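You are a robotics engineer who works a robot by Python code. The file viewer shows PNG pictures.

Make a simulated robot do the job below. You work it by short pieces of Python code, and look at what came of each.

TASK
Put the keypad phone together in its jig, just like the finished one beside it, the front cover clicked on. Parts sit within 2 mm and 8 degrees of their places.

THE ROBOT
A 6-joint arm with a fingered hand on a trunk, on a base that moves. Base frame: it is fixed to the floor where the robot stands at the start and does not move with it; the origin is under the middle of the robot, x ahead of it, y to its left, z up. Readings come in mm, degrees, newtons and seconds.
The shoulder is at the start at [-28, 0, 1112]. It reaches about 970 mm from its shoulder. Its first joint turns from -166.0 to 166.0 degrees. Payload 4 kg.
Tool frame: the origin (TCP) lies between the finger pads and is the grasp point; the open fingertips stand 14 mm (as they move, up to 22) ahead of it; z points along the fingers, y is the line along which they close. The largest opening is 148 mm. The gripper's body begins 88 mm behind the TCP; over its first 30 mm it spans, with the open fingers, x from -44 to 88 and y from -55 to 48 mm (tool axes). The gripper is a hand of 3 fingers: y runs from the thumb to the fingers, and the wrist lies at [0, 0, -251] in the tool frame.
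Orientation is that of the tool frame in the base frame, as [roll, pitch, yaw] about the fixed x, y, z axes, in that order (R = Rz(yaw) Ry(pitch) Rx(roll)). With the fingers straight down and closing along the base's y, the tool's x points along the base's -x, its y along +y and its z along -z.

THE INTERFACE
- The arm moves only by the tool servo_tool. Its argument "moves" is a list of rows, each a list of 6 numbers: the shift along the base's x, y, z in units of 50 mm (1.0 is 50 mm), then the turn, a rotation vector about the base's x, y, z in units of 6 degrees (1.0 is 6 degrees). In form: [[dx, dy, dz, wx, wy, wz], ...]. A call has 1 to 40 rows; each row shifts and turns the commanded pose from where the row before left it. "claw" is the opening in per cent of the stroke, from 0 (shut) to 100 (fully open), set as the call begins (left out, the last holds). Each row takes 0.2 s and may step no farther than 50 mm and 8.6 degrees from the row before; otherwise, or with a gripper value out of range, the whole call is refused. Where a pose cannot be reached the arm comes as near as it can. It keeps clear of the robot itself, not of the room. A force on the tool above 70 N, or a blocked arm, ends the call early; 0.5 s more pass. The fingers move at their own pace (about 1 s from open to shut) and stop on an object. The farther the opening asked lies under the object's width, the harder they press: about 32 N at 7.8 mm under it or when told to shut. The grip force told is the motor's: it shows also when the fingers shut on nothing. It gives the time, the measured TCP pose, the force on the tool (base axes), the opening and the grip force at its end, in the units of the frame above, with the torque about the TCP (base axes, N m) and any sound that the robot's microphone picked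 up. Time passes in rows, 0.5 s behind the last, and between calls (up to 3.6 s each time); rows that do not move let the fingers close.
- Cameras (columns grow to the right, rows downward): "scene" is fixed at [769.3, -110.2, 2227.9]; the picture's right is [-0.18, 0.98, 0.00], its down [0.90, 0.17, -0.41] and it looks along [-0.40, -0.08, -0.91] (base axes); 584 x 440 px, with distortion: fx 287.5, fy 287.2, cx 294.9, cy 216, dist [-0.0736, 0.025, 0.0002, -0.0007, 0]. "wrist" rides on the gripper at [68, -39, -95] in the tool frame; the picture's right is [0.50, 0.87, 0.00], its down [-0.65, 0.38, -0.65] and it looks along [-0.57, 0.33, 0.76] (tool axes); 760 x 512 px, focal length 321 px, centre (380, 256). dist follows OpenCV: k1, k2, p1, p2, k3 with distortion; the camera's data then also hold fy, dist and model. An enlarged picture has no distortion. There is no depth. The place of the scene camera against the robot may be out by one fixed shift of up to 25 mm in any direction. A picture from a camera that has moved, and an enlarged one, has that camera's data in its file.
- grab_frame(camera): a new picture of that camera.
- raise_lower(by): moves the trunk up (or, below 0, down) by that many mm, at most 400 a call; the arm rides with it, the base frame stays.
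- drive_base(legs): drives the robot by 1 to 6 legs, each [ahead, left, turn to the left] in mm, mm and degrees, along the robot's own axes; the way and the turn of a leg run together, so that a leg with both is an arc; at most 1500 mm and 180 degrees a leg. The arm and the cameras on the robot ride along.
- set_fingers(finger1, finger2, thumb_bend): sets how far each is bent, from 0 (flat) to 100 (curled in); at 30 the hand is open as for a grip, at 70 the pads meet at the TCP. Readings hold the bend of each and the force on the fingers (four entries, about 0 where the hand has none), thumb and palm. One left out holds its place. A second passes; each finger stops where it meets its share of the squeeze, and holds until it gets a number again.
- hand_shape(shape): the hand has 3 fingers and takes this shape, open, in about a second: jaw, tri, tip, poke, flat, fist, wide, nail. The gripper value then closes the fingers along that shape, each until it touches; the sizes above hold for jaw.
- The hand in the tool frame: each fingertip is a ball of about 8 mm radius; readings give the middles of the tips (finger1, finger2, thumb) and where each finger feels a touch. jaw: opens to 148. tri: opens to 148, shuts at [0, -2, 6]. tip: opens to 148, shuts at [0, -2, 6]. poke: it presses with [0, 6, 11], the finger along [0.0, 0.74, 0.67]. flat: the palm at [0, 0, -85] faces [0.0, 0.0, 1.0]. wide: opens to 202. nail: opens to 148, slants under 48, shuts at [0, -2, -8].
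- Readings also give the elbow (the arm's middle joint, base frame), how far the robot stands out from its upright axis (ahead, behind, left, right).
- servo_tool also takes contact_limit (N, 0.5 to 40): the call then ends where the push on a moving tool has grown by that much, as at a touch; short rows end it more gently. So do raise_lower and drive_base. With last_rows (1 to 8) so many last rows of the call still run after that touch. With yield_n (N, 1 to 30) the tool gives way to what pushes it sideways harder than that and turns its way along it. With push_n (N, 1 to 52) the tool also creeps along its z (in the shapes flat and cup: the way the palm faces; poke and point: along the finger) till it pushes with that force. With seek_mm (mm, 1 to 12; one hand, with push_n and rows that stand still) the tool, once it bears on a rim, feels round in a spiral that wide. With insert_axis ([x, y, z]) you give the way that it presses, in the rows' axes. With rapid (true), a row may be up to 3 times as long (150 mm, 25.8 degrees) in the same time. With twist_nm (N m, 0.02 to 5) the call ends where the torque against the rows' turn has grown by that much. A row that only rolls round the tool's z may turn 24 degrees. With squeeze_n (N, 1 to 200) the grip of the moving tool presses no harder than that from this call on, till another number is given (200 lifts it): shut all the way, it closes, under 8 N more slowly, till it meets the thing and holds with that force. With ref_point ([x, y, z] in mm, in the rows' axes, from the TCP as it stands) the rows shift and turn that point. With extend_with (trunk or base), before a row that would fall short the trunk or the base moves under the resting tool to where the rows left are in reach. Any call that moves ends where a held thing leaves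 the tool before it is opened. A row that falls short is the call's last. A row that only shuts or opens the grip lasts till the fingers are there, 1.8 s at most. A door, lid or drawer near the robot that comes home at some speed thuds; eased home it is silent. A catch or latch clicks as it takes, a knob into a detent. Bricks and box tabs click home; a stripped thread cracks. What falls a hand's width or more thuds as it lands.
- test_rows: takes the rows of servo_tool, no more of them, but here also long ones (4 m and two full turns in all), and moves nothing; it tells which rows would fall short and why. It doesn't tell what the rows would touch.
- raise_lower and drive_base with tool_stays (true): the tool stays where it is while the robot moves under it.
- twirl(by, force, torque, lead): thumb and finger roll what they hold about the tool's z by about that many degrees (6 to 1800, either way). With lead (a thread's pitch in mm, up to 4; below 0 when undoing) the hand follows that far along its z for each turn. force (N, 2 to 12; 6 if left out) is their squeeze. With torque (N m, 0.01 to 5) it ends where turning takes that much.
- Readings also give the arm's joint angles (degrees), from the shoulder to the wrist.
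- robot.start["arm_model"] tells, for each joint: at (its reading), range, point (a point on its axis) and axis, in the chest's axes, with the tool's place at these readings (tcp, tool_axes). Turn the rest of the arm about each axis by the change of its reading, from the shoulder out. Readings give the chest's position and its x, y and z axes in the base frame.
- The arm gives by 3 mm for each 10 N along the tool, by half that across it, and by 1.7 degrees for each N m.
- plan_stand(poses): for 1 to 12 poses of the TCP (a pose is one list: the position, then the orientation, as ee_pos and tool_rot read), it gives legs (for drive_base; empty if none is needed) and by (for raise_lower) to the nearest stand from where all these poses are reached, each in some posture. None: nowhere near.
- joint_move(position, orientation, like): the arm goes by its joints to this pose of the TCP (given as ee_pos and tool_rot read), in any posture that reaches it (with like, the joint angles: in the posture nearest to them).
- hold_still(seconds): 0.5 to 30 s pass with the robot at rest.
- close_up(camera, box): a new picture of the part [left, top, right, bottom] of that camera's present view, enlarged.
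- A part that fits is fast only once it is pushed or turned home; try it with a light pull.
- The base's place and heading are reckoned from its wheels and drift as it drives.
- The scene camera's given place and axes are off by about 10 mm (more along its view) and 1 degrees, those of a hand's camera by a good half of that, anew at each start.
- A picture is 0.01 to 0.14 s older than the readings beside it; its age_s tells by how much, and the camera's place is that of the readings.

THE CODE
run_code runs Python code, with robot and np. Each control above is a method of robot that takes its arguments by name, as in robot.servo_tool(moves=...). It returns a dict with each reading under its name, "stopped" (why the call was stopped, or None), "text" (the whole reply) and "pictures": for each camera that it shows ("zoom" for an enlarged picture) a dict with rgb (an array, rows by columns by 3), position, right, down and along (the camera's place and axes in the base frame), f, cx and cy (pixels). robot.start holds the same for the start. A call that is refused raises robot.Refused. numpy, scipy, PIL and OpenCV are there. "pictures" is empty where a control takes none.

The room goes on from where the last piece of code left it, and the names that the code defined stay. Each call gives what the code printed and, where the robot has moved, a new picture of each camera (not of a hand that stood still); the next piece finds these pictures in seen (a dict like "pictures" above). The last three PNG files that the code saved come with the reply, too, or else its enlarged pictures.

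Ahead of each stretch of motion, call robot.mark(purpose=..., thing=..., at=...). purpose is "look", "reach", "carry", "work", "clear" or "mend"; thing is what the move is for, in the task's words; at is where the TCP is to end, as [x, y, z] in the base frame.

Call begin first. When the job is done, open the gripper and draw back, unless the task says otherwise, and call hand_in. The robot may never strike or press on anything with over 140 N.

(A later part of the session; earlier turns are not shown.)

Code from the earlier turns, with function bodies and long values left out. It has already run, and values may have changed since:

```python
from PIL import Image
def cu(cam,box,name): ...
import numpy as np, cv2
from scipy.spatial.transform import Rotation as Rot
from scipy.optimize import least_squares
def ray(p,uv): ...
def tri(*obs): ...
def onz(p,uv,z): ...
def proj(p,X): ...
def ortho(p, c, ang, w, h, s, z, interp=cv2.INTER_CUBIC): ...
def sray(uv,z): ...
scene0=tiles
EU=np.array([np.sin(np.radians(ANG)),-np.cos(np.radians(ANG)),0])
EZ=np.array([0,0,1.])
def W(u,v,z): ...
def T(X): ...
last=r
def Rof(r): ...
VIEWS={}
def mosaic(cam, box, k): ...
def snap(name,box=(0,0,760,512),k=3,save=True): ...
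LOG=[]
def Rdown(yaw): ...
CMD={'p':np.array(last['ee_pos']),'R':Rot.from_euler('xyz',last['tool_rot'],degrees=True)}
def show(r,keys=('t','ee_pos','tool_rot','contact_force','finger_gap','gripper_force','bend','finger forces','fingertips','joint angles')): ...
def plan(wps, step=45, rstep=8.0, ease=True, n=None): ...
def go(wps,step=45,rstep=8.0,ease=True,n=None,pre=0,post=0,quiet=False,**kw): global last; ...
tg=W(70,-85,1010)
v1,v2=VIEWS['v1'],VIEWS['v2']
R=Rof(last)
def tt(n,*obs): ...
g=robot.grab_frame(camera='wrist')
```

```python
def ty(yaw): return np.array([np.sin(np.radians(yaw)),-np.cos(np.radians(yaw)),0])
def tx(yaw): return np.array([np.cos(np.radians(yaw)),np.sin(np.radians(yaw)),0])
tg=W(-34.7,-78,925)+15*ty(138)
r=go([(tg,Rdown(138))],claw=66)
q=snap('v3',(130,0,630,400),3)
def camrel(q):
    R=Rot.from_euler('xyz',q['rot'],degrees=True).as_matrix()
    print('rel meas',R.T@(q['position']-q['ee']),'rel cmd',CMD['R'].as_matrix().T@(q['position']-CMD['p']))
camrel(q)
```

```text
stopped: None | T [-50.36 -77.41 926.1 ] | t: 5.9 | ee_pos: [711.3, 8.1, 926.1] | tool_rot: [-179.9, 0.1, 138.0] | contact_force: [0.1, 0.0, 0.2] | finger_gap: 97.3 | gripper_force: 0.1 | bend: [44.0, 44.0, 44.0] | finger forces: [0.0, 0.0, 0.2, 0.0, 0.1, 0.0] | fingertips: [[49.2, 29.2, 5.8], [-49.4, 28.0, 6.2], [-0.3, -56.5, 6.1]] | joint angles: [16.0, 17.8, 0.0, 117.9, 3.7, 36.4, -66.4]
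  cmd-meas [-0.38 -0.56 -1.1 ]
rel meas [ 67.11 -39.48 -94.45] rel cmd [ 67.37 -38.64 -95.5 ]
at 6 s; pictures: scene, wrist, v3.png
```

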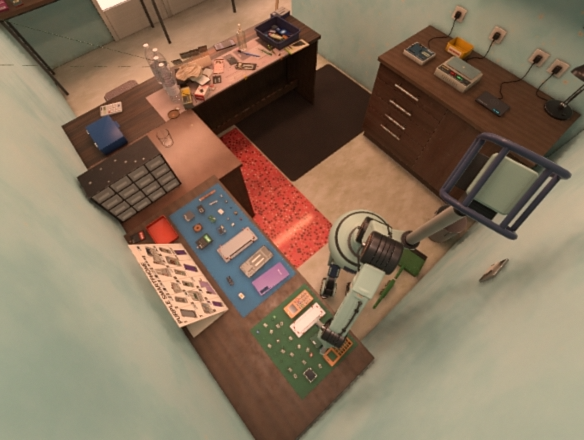

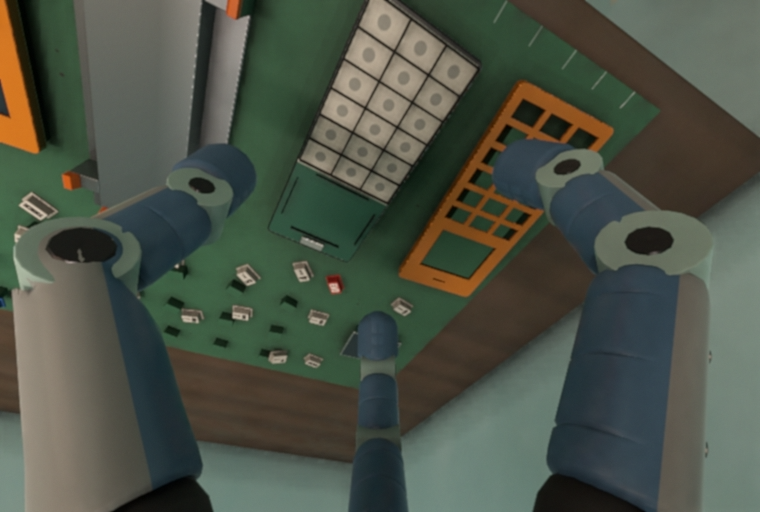

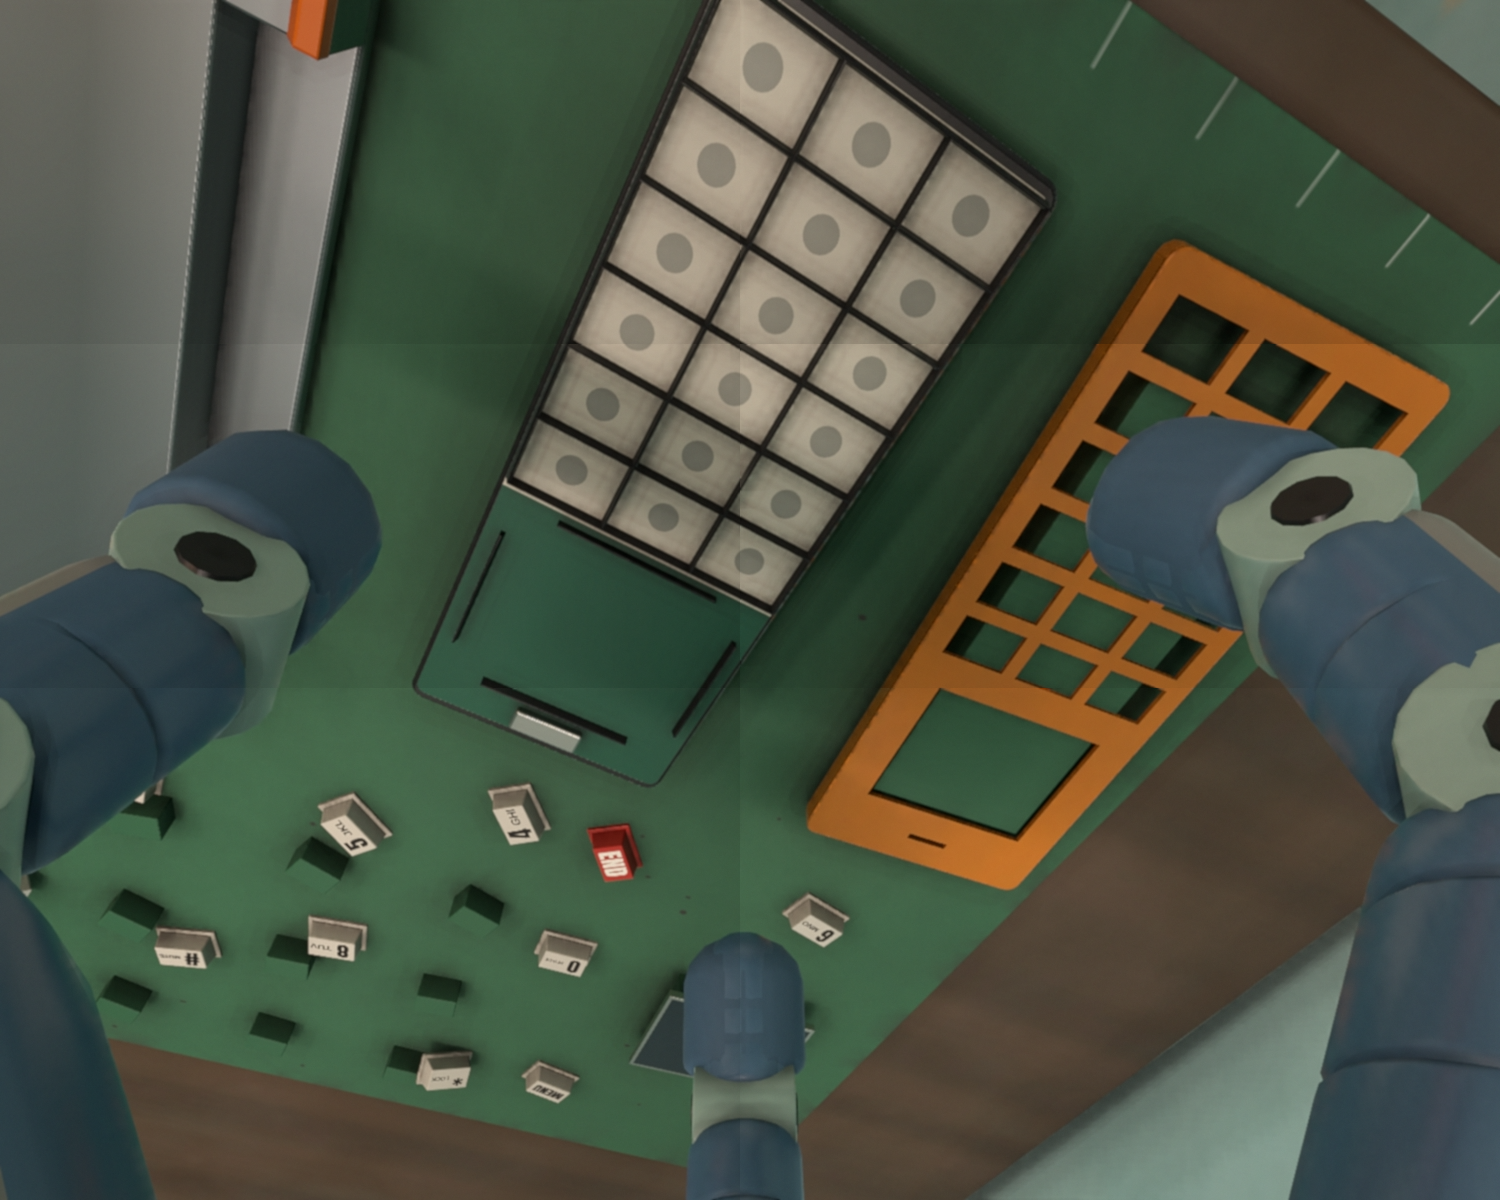

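```python
a=snap('v3a',(225,245,352,330),6)
b=snap('v3b',(365,20,492,105),6)
c=snap('v3c',(255,160,400,270),6)
```

```text
at 6 s; pictures: v3a.png, v3b.png, v3c.png
```

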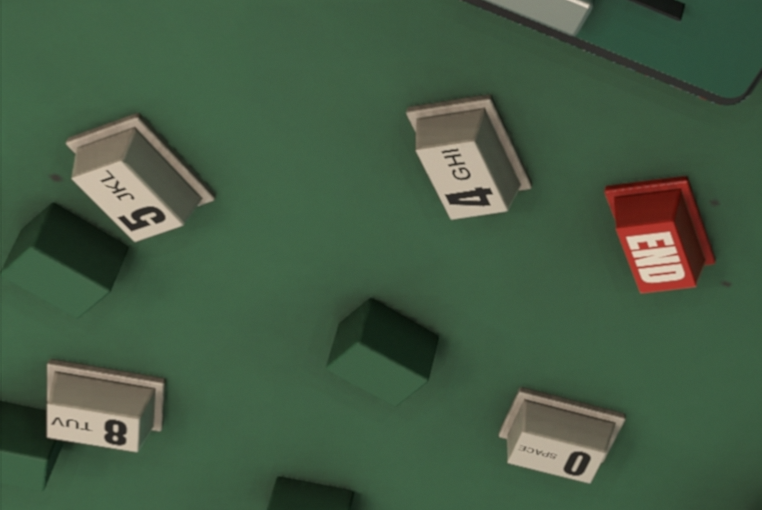

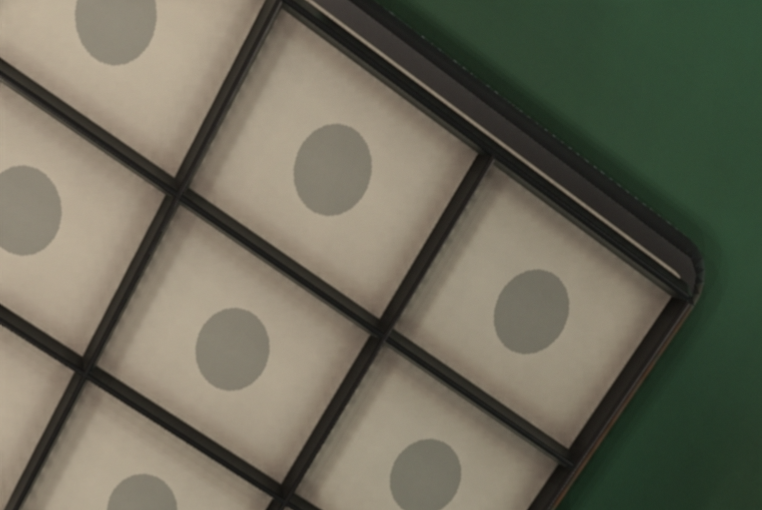

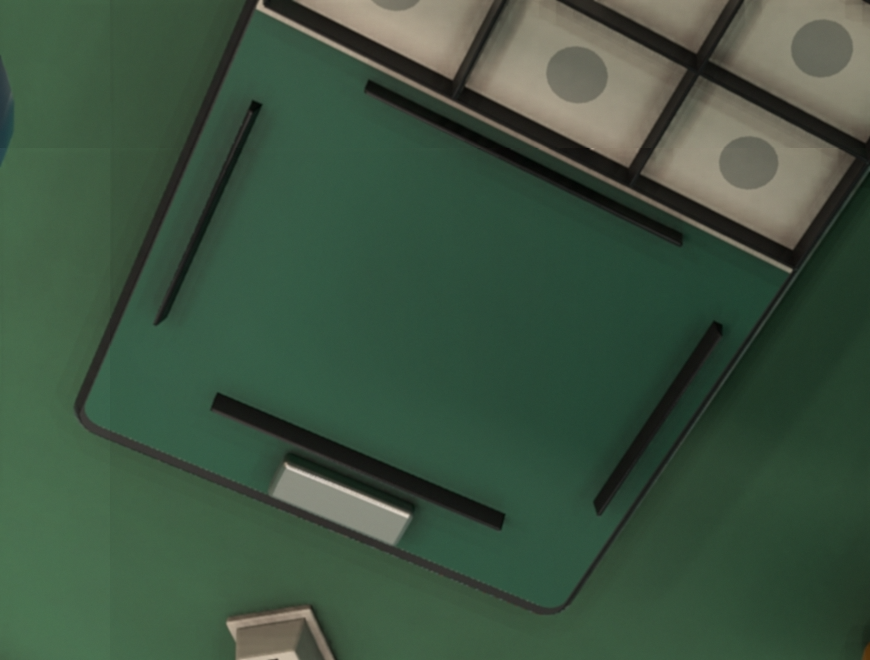

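```python
def rect(p,c,ang,w,h,s,z): return ortho(p,c,ang,w,h,s,z)
def rect2w(c,ang,w,h,s,z,uv):
    a=np.radians(ang);up=np.array([np.cos(a),np.sin(a),0]);rt=np.array([np.sin(a),-np.cos(a),0])
    return np.array([c[0],c[1],z])+rt*(uv[0]-w*s/2)/s-up*(uv[1]-h*s/2)/s
def dome_px(p,X,ang=-42,dbg=False):
    X=np.array(X,float)
    for it in range(3):
        im=rect(p,X,ang,9,8,12,X[2]).astype(float)
        g=im.mean(2)
        if g.min()<5: return None
        yy,xx=np.mgrid[:g.shape[0],:g.shape[1]];rr=np.hypot(xx-54,yy-48)/12
        A=np.stack([np.ones_like(xx),xx,yy],-1).astype(float)
        ring=(rr>3.1)&(rr<3.9)
        co=np.linalg.lstsq(A[ring],g[ring],rcond=None)[0];gn=g/(A@co)
        lo=np.median(gn[rr<1.2])
        if lo>0.92: return None
        w=np.clip((1-gn)/(1-lo),0,1);w=np.clip((w-0.25)*2,0,1)*(rr<3.7)
        c=np.array([(w*xx).sum(),(w*yy).sum()])/w.sum()
        X=rect2w(X,ang,9,8,12,X[2],c)
    area=w.sum()/144
    if not(14<area<26) or gn[ring].std()>0.05: return None
    return proj(p,X),area
v3=VIEWS['v3']
bc=tri((v2,(986,598)),(v3,(776,315)))[0];print(T(bc))
bc=tri((v2,(986,598)),(v3,(735,388)))[0];print(T(bc))
def frame(ang):
    a=np.radians(ang);return np.array([np.sin(a),-np.cos(a),0]),np.array([np.cos(a),np.sin(a),0])
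eu,ev=frame(-42)
DOME={}
for nm,uv in (('v1',(1188,935)),('v2',(986,598)),('v3',(735,388))):
    p=VIEWS[nm];c=onz(p,uv,bc[2])
    for r_ in range(6):
        for c_ in range(3):
            d=dome_px(p,c+eu*17*(c_-1)-ev*12.6*(r_-2))
            if d: DOME[nm,r_,c_]=d[0]
    print(nm,sum(1 for k in DOME if k[0]==nm))
for r_ in range(6):
    for c_ in range(3):
        ob=[(VIEWS[n],DOME[n,r_,c_]) for n in ('v1','v2','v3') if (n,r_,c_) in DOME]
        if len(ob)>1: X,e=tri(*ob);print(r_,c_,T(X),e)
```

```text
[ -38.86 -101.74  860.8 ]
[-36.67 -96.69 866.38]
v1 18
v2 13
v3 18
0 0 [-52.48 -70.93 866.77] [0.2, 0.4, 0.3]
0 1 [-35.48 -71.69 866.96] [0.1, 0.4, 0.3]
0 2 [-18.46 -72.44 867.16] [0.1, 0.5, 0.3]
1 0 [-53.11 -83.39 866.53] [0.1, 0.4, 0.3]
1 1 [-36.06 -84.15 866.74] [0.1, 0.4, 0.3]
1 2 [-19.03 -84.9  866.98] [0.1, 0.5, 0.4]
2 0 [-53.72 -95.86 866.32] [0.2, 0.5, 0.4]
2 1 [-36.61 -96.62 866.59] [0.1, 0.5, 0.4]
2 2 [-19.6  -97.36 866.8 ] [0.1, 0.5, 0.4]
3 0 [ -54.32 -108.34  866.09] [0.1, 0.5, 0.4]
3 1 [ -37.23 -109.09  866.35] [0.1, 0.5, 0.4]
3 2 [ -20.15 -109.85  866.65] [0.1, 0.5, 0.4]
4 0 [ -54.96 -121.03  865.5 ] [0.2, 0.2]
4 1 [ -37.82 -121.78  865.81] [0.2, 0.2]
4 2 [ -20.72 -122.33  866.47] [0.2, 0.5, 0.5]
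5 0 [ -55.57 -133.57  865.25] [0.2, 0.2]
5 1 [ -38.39 -134.3   865.6 ] [0.3, 0.3]
5 2 [ -21.26 -135.02  865.94] [0.3, 0.3]
at 6 s; pictures: none, as the robot has not moved
```

```python
def side(p,X0,d,L,z0,z1,s=12):
    A,Z=np.meshgrid((np.arange(int(L*s))-L*s/2)/s,z1-np.arange(int((z1-z0)*s))/s)
    X=np.array([X0[0],X0[1],0])+A[...,None]*d+Z[...,None]*EZ
    m=proj(p,X).astype(np.float32)
    im=cv2.remap(p['rgb'],m[...,0],m[...,1],cv2.INTER_CUBIC)
    im=(255*(im/255.)**0.6).astype(np.uint8)
    for z in range(int(z0),int(z1)+1):
        y=int((z1-z)*s)
        cv2.line(im,(0,y),(12 if z%5 else 30,y),(255,255,0),1)
        if z%5==0: cv2.putText(im,str(z),(32,y+4),0,0.4,(255,255,0))
    return im
Bc=W(-35.8,-77.9,866.4);eu,ev=frame(-42.16)
ims=[side(VIEWS[n],Bc+27*eu,ev,150,845,875,9) for n in ('v1','v2')]
ims+=[side(VIEWS[n],W(-94.5,-80,0),frame(-36)[1],150,845,875,9) for n in ('v1','v2','v3')]
Image.fromarray(np.vstack(ims)).save('s.png')
o=ortho(v3,Bc,-42.16,80,150,8,866.4);o=(255*(o/255.)**0.7).astype(np.uint8)
Image.fromarray(o).save('o.png')
```

```text
at 6 s; pictures: s.png, o.png
```

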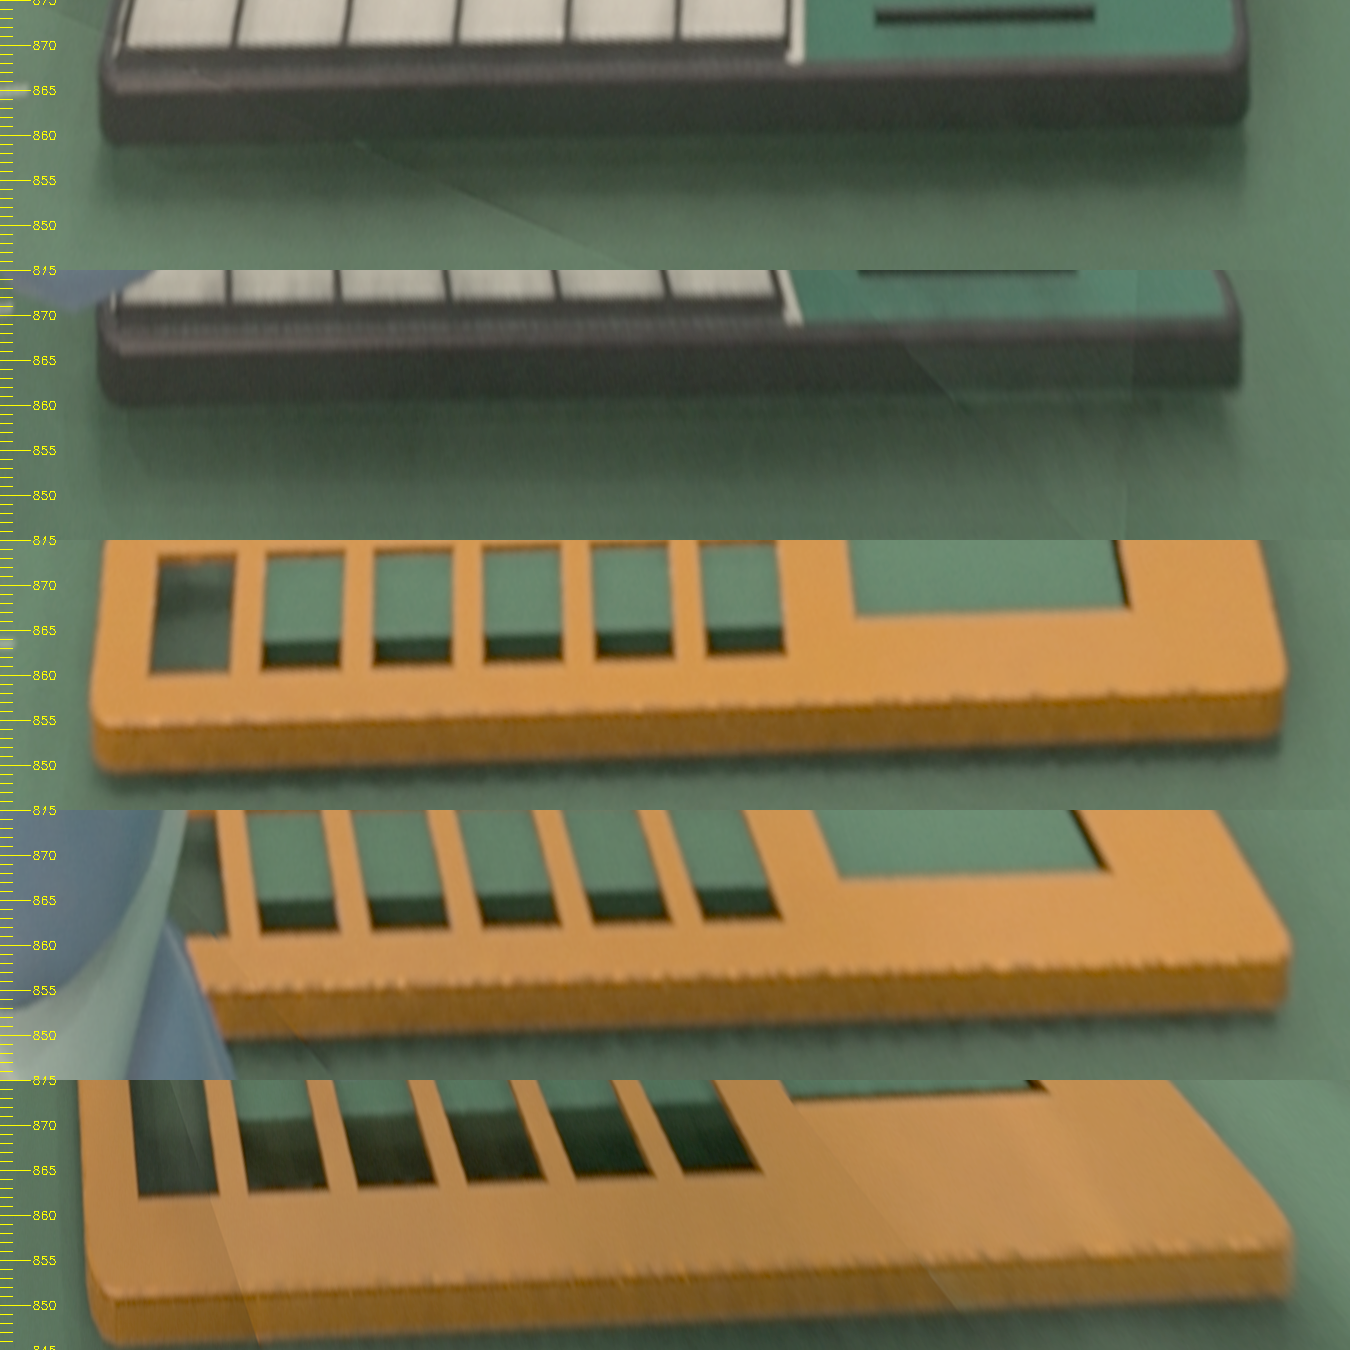

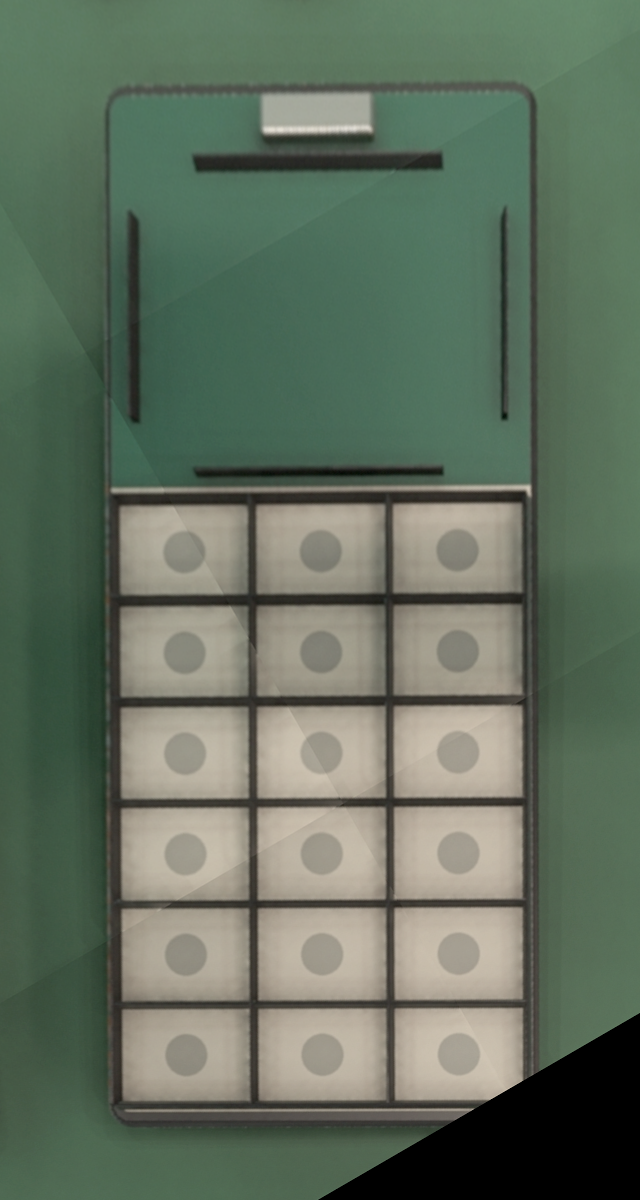

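```python
# one merged scene picture
def smerge(tiles,f=1800):
    lo=np.min([[(-p['cx'])/p['f'],(-p['cy'])/p['f']] for p in tiles],0);hi=np.max([[(p['rgb'].shape[1]-p['cx'])/p['f'],(p['rgb'].shape[0]-p['cy'])/p['f']] for p in tiles],0)
    sz=((hi-lo)*f).astype(int);cx,cy=-lo*f
    out=np.zeros((sz[1],sz[0],3),np.uint8)
    for p in tiles:
        s=f/p['f'];M=np.array([[s,0,cx-s*p['cx']],[0,s,cy-s*p['cy']]])
        im=cv2.warpAffine(p['rgb'],M,tuple(int(x) for x in sz),flags=cv2.INTER_CUBIC,borderMode=cv2.BORDER_REPLICATE)
        m=cv2.warpAffine(np.full(p['rgb'].shape[:2],255,np.uint8),M,tuple(int(x) for x in sz),flags=cv2.INTER_NEAREST)>0
        out[m]=im[m]
    q={a:b for a,b in tiles[0].items() if a!='rgb'};q.update(rgb=out,f=f,cx=cx,cy=cy);return q
s0=smerge(scene0);VIEWS['s0']=s0
def opx(px):  # px of the first top view -> px in s0
    return proj(s0,W((px[0]-630)/3,(570-px[1])/3,850))
KEYPX={'MENU':(343,199),'*':(438,196),'#':(676,262),'2':(838,168),'OK':(1079,154),'BACK':(806,292),'9':(965,296),'1':(1083,287),'8':(569,328),'0':(396,391),'5':(583,463),'7':(734,444),'3':(963,409),'TORCH':(958,470),'CALL':(1090,449),'6':(228,518),'END':(402,519),'4':(479,526)}
def camR(p): return np.stack([p['right'],p['down'],p['along']],1)
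def withpose(p,pos,R):
    q=dict(p);q.update(position=np.array(pos,float),right=R[:,0],down=R[:,1],along=R[:,2]);return q
def corr(p,d):  # d: shift (camera axes) and turn (camera axes, deg)
    R=Rot.from_matrix(camR(p)).as_matrix()
    return withpose(p,p['position']+R@d[:3],R@Rot.from_rotvec(np.radians(d[3:])).as_matrix())
pts=[(tri((v1,(733,960)),(v2,(587,778)))[0],opx(KEYPX['5'])),(tri((v1,(326,866)),(v2,(219,821)))[0],opx(KEYPX['2'])),(W(60.87,-136.32,857.4),opx((770,1006))),(W(-36.61,-96.62,866.6),opx((476,883))),(W(155.86,-20.62,865.6),opx((1069,659))),(W(-140,-62.8,861),opx((160,775))),(W(-87.35,36.38,853.5),opx((326,472)))]
def res(d): 
    q=corr(s0,d);return np.r_[np.concatenate([proj(q,X)-uv for X,uv in pts]),d[:3]/20,d[3:]/1]
sd=least_squares(res,np.zeros(6)).x;print(sd,res(sd))
s0c=corr(s0,sd)
def match(ref,p,X,size=(12,8),s=8,ang=-39.5,search=3):
    a=ortho(ref,X,ang,size[0],size[1],s,X[2]);b=ortho(p,X,ang,size[0]+2*search,size[1]+2*search,s,X[2])
    if (a.sum(2)==0).any() or (b.sum(2)==0).any(): return None
    g=lambda im: cv2.GaussianBlur(im.astype(np.float32).mean(2),(0,0),s*0.25)
    m=cv2.matchTemplate(g(b),g(a),cv2.TM_CCOEFF_NORMED);_,v,_,(x,y)=cv2.minMaxLoc(m)
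    if x in(0,m.shape[1]-1) or y in (0,m.shape[0]-1): return None
    dx=0.5*(m[y,x-1]-m[y,x+1])/(m[y,x-1]-2*m[y,x]+m[y,x+1]);dy=0.5*(m[y-1,x]-m[y+1,x])/(m[y-1,x]-2*m[y,x]+m[y+1,x])
    eu,ev=frame(ang);Y=X+eu*(x+dx-search*s)/s-ev*(y+dy-search*s)/s
    return proj(p,Y),v
FE={}  # name -> dict(X, obs, plane)
def addf(n,X,plane,size,cams,ref='s0',thr=0.8,ang=-39.5):
    ob={ref:proj(cams[ref],X)}
    for k,p in cams.items():
        if k==ref: continue
        m=match(cams[ref],p,X,size,ang=ang)
        if m and m[1]>thr: ob[k]=m[0]
    if len(ob)>=3: FE[n]=dict(X=X,obs=ob,plane=plane)
    return len(ob)
cams={'s0':s0c,'v1':v1,'v2':v2,'v3':v3}
for k,px in KEYPX.items():
    if k in('*','BACK'): continue
    up=k in('1','2','3','9','OK')
    print(k,addf('k'+k,onz(s0c,opx(px),868 if up else 860),'kup' if up else 'klow',(8,6),cams),end='; ')
for i,x in enumerate([151,212,272,333,393,454,514,575,634,694,755,815,877,937,997,1058,1118]):
    print('t',addf(f't{i}',onz(s0c,opx((x,1060-13*i/16)),851),'mat',(6,6),cams),end='; ')
for r_ in range(6):
    for c_ in range(3):
        print('f',addf(f'f{r_}{c_}',onz(s0c,opx((959+52*c_+r_*1.0,797+38*r_-c_*0.8)),866),'fin',(10,6),cams),end='; ')
        ob={n:DOME[n,r_,c_] for n in ('v1','v2','v3') if (n,r_,c_) in DOME}
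        X=tri(*[(VIEWS[n],u) for n,u in ob.items()])[0]
        m=match(v3,s0c,X,(8,8))
        if m and m[1]>0.8: ob['s0']=m[0]
        FE[f'd{r_}{c_}']=dict(X=X,obs=ob,plane='dome')
for i,px in enumerate([(326,472),(645,971),(897,737),(1148,746),(338,773),(788,357)]):
    print('s',addf(f's{i}',onz(s0c,opx(px),852),'mat',(4,4),cams,thr=0.7),end='; ')
print(len(FE))
```

```text
[-1.18 11.38 10.42  0.49 -0.79 -0.67] [ 0.36 -0.26 -0.58  1.13 -0.06 -0.3   0.74  0.24  0.49  0.11 -0.54  0.25 -0.36 -1.14 -0.06  0.57  0.52  0.49 -0.79 -0.67]
MENU 4; # 4; 2 3; OK 2; 9 2; 1 2; 8 4; 0 4; 5 4; 7 3; 3 2; TORCH 2; CALL 2; 6 4; END 4; 4 4; t 2; t 3; t 3; t 3; t 2; t 2; t 3; t 3; t 3; t 3; t 3; t 3; t 2; t 2; t 2; t 2; t 2; f 3; f 3; f 3; f 3; f 3; f 3; f 3; f 3; f 2; f 3; f 2; f 2; f 2; f 2; f 2; f 2; f 2; f 2; s 4; s 3; s 3; s 3; s 4; s 3; 52
at 6 s; pictures: none, as the robot has not moved
```

```python
from scipy.sparse import lil_matrix
def ba(FE,wv,he0=np.zeros(6),sp=0.5,sr=0.08,verbose=True):
    names=list(FE);planes=sorted({f['plane'] for f in FE.values() if f['plane']})
    x0=np.r_[he0,sd,np.zeros(6*len(wv)),[np.mean([f['X'][2] for f in FE.values() if f['plane']==pl]) for pl in planes],np.concatenate([FE[n]['X'] for n in names])]
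    o1=12+6*len(wv);o2=o1+len(planes)
    def cams_(x):
        c={'s0':corr(s0,x[6:12])}
        for i,n in enumerate(wv): c[n]=corr(corr(VIEWS[n],x[12+6*i:18+6*i]),x[:6])
        return c
    def f(x):
        c=cams_(x);X=x[o2:].reshape(-1,3);r=[x[:3]/4,x[3:6]/1,x[6:9]/30,x[9:12]/2]
        for i in range(len(wv)): r+= [x[12+6*i:15+6*i]/sp,x[15+6*i:18+6*i]/sr]
        for k in c:
            idx=[i for i,n in enumerate(names) if k in FE[n]['obs']]
            if idx: r.append(((proj(c[k],X[idx])-np.array([FE[names[i]]['obs'][k] for i in idx]))/0.3).ravel())
        r.append(np.array([(X[i,2]-x[o1+planes.index(FE[n]['plane'])])/0.05 for i,n in enumerate(names) if FE[n]['plane']]))
        return np.concatenate(r)
    s=least_squares(f,x0,loss='soft_l1',x_scale=1.0,max_nfev=60);x=s.x
    if verbose:
        cov=np.linalg.inv(s.jac.T@s.jac)
        print('he',x[:6],'+-',np.sqrt(np.diag(cov))[:6]);print('scene',x[6:12])
        for i,n in enumerate(wv): print(n,x[12+6*i:18+6*i])
        print(dict(zip(planes,np.round(x[o1:o2],2))),'rms',np.sqrt(np.mean(s.fun**2)),np.median(np.abs(s.fun)))
    return x[:6],cams_(x),{n:x[o2+3*i:o2+3*i+3] for i,n in enumerate(names)},dict(zip(planes,x[o1:o2]))
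HE,CAM,PT,PL=ba(FE,['v1','v2','v3'])
for n in ('d00','d02','d50','d52','f00','f02','k5'): print(n,T(PT[n]))
# fingertips overlay
def circ(im,p,X,r,col=(255,255,0)):
    d=X-p['position'];D=np.linalg.norm(d);d/=D;a=np.cross(d,[0,0,1.]);a/=np.linalg.norm(a);b=np.cross(d,a)
    t=np.linspace(0,2*np.pi,90);rr=r*np.sqrt(1-(r/D)**2);c=X-d*r*r/D
    pts=proj(p,c+rr*(np.cos(t)[:,None]*a+np.sin(t)[:,None]*b))
    cv2.polylines(im,[np.round(pts*16).astype(np.int32)],True,col,1,cv2.LINE_AA,4)
im=v3['rgb'].copy();pc=corr(v3,HE);R=CMD['R'].as_matrix()
for t_ in [[49.2,28.4,6],[-49.2,28.4,6],[0,-56.8,6]]:
    circ(im,pc,CMD['p']+R@np.array(t_),8);circ(im,v3,CMD['p']+R@np.array(t_),8,(255,0,0))
Image.fromarray(im[350:]).save('o.png')
```

```text
he [ 0.77 -1.98 -2.    0.    0.32  0.75] +- [3.21 3.68 3.93 0.06 0.34 0.39]
scene [ 2.03 -4.39 12.47 -0.04 -0.64 -0.31]
v1 [-0.19  0.07  0.04 -0.04 -0.01  0.05]
v2 [ 0.29 -0.66 -0.07 -0.    0.03  0.01]
v3 [-0.06  0.37  0.01  0.04 -0.02 -0.05]
{'dome': np.float64(867.86), 'fin': np.float64(866.23), 'klow': np.float64(858.11), 'kup': np.float64(866.08), 'mat': np.float64(851.89)} rms 0.38069234500600185 0.1370802996590707
d00 [-52.83 -74.87 867.86]
d02 [-18.94 -76.56 867.85]
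d50 [ -55.96 -137.2   867.86]
d52 [ -22.07 -138.89  867.86]
f00 [120.44 -70.91 866.23]
f02 [154.52 -70.06 866.23]
k5 [ -3.48  37.15 858.1 ]
at 6 s; pictures: o.png
```

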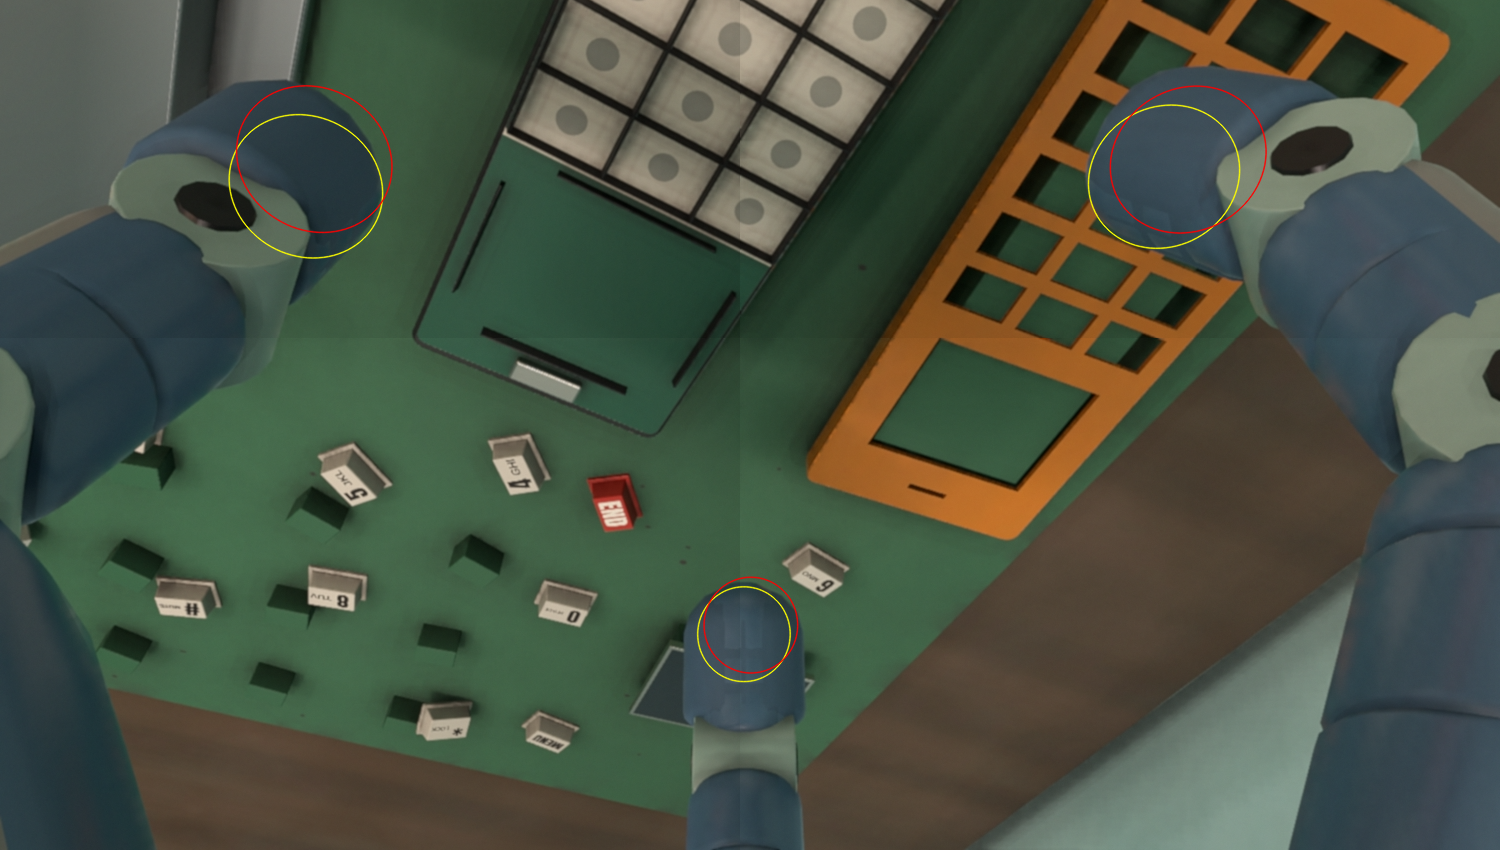

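```python
Bc=W(-36.2,-82.0,0);yawB=137.6
tg=Bc+14*ty(yawB)+884*EZ
r=go([(tg,Rdown(yawB))],step=20,claw=58.5,squeeze_n=10)
q=snap('v4',(130,0,630,400),3,save=False);camrel(q)
im=q['rgb'].copy();pc=corr(q,HE);R=CMD['R'].as_matrix()
for t_ in last['fingertips']:
    X=CMD['p']+R@np.array(t_);circ(im,pc,X,8);circ(im,pc,X-14.5*EZ,8,(0,255,255))
Image.fromarray(im).save('o.png')
```

```text
stopped: None | T [-52.24 -82.2  884.  ] | t: 7.1 | ee_pos: [708.8, 12.6, 884.0] | tool_rot: [179.9, 0.2, 137.5] | contact_force: [-0.3, 0.6, -0.8] | finger_gap: 86.6 | gripper_force: 0.2 | bend: [47.0, 47.0, 46.0] | finger forces: [0.1, 0.1, 0.0, 0.0, 0.1, 0.1] | fingertips: [[44.3, 25.1, 6.3], [-43.8, 25.2, 5.3], [0.1, -51.8, 5.7]] | joint angles: [15.5, 22.5, 0.0, 119.3, 4.4, 30.1, -66.3]
  cmd-meas [-0.61 -2.17  0.  ]
rel meas [ 65.69 -39.85 -93.9 ] rel cmd [ 67.1  -37.88 -93.6 ]
at 7 s; pictures: scene, wrist, o.png
```

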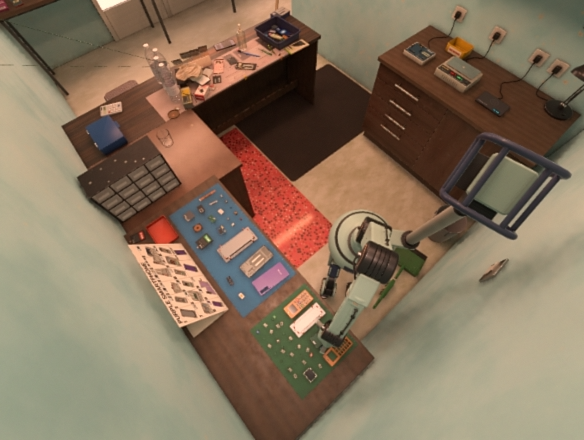

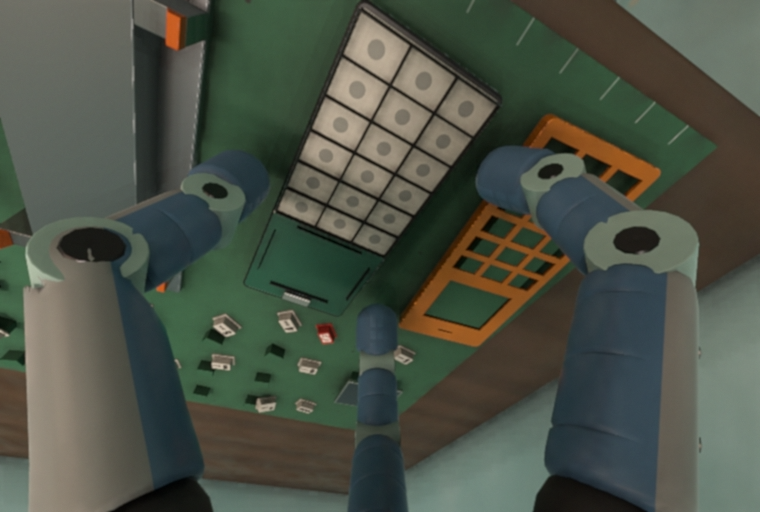

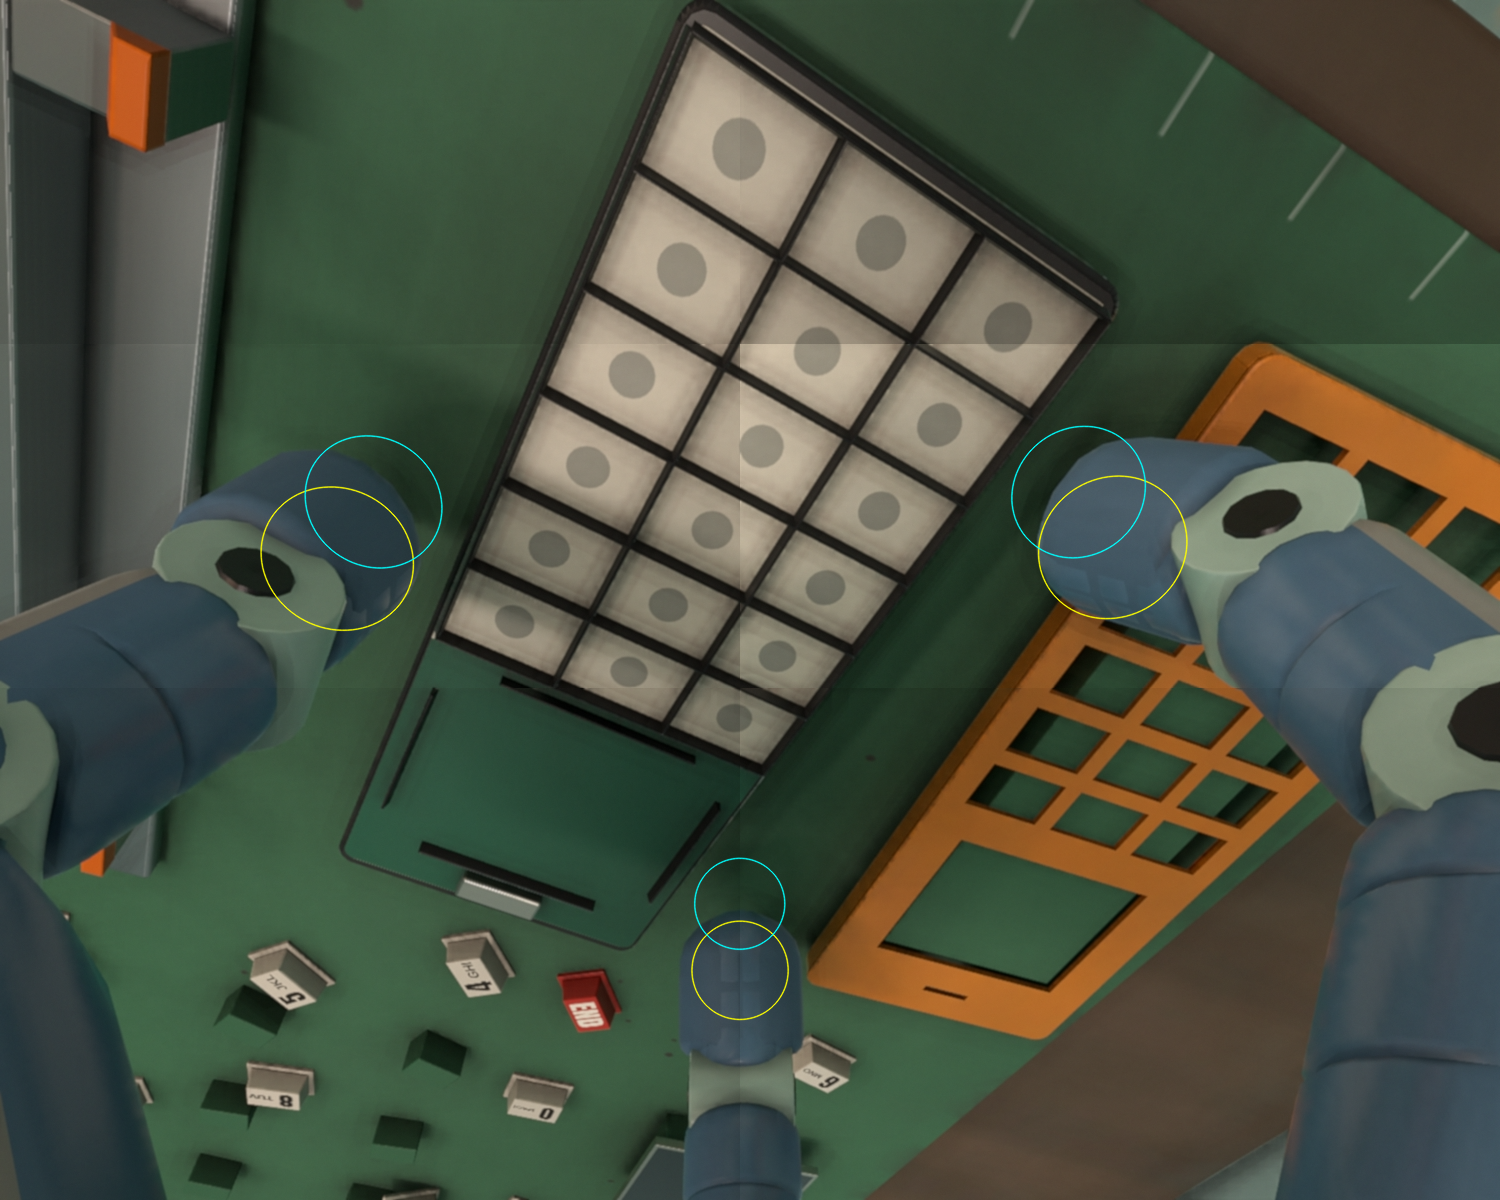

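```python
# nominal camera in tool frame
al=np.array([-0.5658,0.3275,0.7567]);al=np.array([-np.cos(np.radians(30))*0.6538,0.5*0.6538,0.7567]);al/=np.linalg.norm(al)
rt=np.array([0.5,np.cos(np.radians(30)),0]);RC0=np.stack([rt,np.cross(al,rt),al],1);PC0=np.array([67.3,-38.6,-94.7])
for n in ('v1','v2','v3','v4'):
    q=VIEWS[n];R=Rot.from_euler('xyz',q['rot'],degrees=True).as_matrix()
    print(n,np.degrees(Rot.from_matrix(RC0.T@R.T@camR(q)).as_rotvec()))
def toolof(pc,he=None):
    he=HE if he is None else he
    Rc=RC0@Rot.from_rotvec(np.radians(he[3:])).as_matrix();P=PC0+RC0@he[:3]
    R=camR(pc)@Rc.T;return pc['position']-R@P,R
def camof(p,R,q,he=None):
    he=HE if he is None else he
    Rc=RC0@Rot.from_rotvec(np.radians(he[3:])).as_matrix();P=PC0+RC0@he[:3]
    return withpose(q,p+R@P,R@Rc)
def pnp(pc,Xs,uvs,sp=1.0,sr=0.15,sig=0.4):
    Xs=np.array(Xs);uvs=np.array(uvs)
    f=lambda d: np.r_[((proj(corr(pc,d),Xs)-uvs)/sig).ravel(),d[:3]/sp,d[3:]/sr]
    s=least_squares(f,np.zeros(6),loss='soft_l1');return corr(pc,s.x),s.x,np.sqrt(np.mean(s.fun[:-6]**2))*sig
v4=VIEWS['v4'];pc=corr(v4,HE);Xs=[];us=[]
for r_ in range(6):
    for c_ in range(3):
        d=dome_px(pc,PT[f'd{r_}{c_}'])
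        if d: Xs.append(PT[f'd{r_}{c_}']);us.append(d[0]);FE[f'd{r_}{c_}']['obs']['v4']=d[0]
for n in FE:
    if n[0]!='d' and 'v3' in FE[n]['obs']:
        m=match(CAM['v3'],pc,PT[n],(8,6) if n[0]=='k' else (5,5))
        if m and m[1]>0.85:
            u=m[0]+ (FE[n]['obs']['v3']-proj(CAM['v3'],PT[n]))
            Xs.append(PT[n]);us.append(u);FE[n]['obs']['v4']=u
pc,d,e=pnp(pc,Xs,us);print(len(Xs),d,e)
p,R=toolof(pc);print('tool',T(p),'cmd',T(CMD['p']),Rot.from_matrix(R).as_euler('xyz',degrees=True))
eu,ev=frame(-42.37)
for t_ in ([44.3,25.5,6],[-44.3,25.5,6],[0,-51.2,6]):
    X=p+R@np.array(t_)-Bc;print(X@eu,X@ev,X[2])
HE,CAM,PT,PL=ba(FE,['v1','v2','v3','v4'],HE)
```

```text
v1 [ 0.14 -0.03 -0.11]
v2 [-0.  -0.1 -0.1]
v3 [-0.01 -0.01  0.02]
v4 [ 0.09 -0.03 -0.03]
21 [-0.33  1.   -1.6   0.05  0.01 -0.06] 0.09108580964693203
tool [-50.33 -80.95 884.87] cmd [-50.18 -81.29 884.  ] [-179.97    0.11  137.56]
-39.72212425471939 -43.917033198382484 878.7676911950531
-39.60750667610902 44.682724691666074 878.9402154989732
37.03511093254424 0.28354880009189903 878.8917774684164
he [ 1.66 -2.62 -2.48  0.02  0.3   0.77] +- [3.41 3.95 4.21 0.06 0.35 0.41]
scene [ 2.53 -5.53  9.37 -0.02 -0.61 -0.28]
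v1 [-0.2   0.11 -0.12 -0.06 -0.01  0.06]
v2 [ 0.35 -0.92  0.19 -0.01  0.03  0.03]
v3 [ 0.1  -0.04  0.51  0.03 -0.03 -0.04]
v4 [-0.19  0.45 -0.99  0.03  0.01 -0.04]
{'dome': np.float64(866.6), 'fin': np.float64(864.98), 'klow': np.float64(856.83), 'kup': np.float64(864.83), 'mat': np.float64(850.58)} rms 0.39100647930355215 0.13876248727412144
at 7 s; pictures: none, as the robot has not moved
```

```python
CMDV={'v2':(LOG[0][0],LOG[0][1]),'v3':(LOG[1][0],LOG[1][1]),'v4':(LOG[2][0],LOG[2][1])}
r=go([(CMD['p']+0.5*EU-15.2*EZ,CMD['R'])],step=6,contact_limit=5,squeeze_n=10)
if not r['stopped']:
    r=robot.set_fingers(finger1=57,finger2=57,thumb_bend=52);last=r;print(r['text'])
    q=snap('v5',(130,0,630,400),3)
```

```text
stopped: None | T [-49.41 -81.55 868.9 ] | t: 8.2 | ee_pos: [707.5, 10.0, 868.9] | tool_rot: [179.9, 0.1, 137.6] | contact_force: [0.7, 0.4, -0.6] | finger_gap: 86.5 | gripper_force: 0.1 | bend: [47.0, 47.0, 46.0] | finger forces: [0.0, 0.0, 0.0, 0.0, 0.0, 0.1] | fingertips: [[44.3, 25.1, 6.3], [-43.8, 25.2, 5.3], [0.1, -51.8, 5.7]] | joint angles: [15.4, 24.4, 0.0, 119.6, 4.7, 28.0, -66.7]
  cmd-meas [ 0.38  0.04 -0.1 ]
t: 9.3
ee_pos: [707.5, 9.8, 869.1]
tool_rot: [179.9, 0.1, 137.6]
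contact_force: [-0.8, 0.3, 0.8]
mean force: [-0.21, -0.22, 0.15]
moment: [0.0, -0.02, -0.03]
finger_gap: 60.1
gripper_force: 7.4
shape: fingers
bend: [51.0, 51.0, 52.0]
finger forces: [3.8, 4.0, 0.0, 0.1, 7.9, 0.0]
fingertips: [[37.2, 23.0, 6.4], [-37.0, 24.5, 5.4], [-0.6, -42.1, 5.7]]
touch: [[37.1, 18.2, 5.3], [-37.0, 17.7, 6.3], [-0.3, -36.5, 5.7]]
joint angles: [15.5, 24.4, 0.0, 119.6, 4.7, 28.0, -66.7]
elbow: [520.5, 70.7, 1409.5]
trunk travel left (down, up): [-262.0, 54.0]
robot x, y, heading: [322.3, 123.3, 0.2]
stands out: [462.0, 286.0, 359.0, 260.0]
chest position: [263.2, 121.8, 1115.9]
chest axes: [[0.9895, 0.0056, -0.1444], [-0.0057, 1.0, 0.0], [0.1444, 0.0008, 0.9895]]
at 9 s; pictures: scene, wrist, v5.png
```

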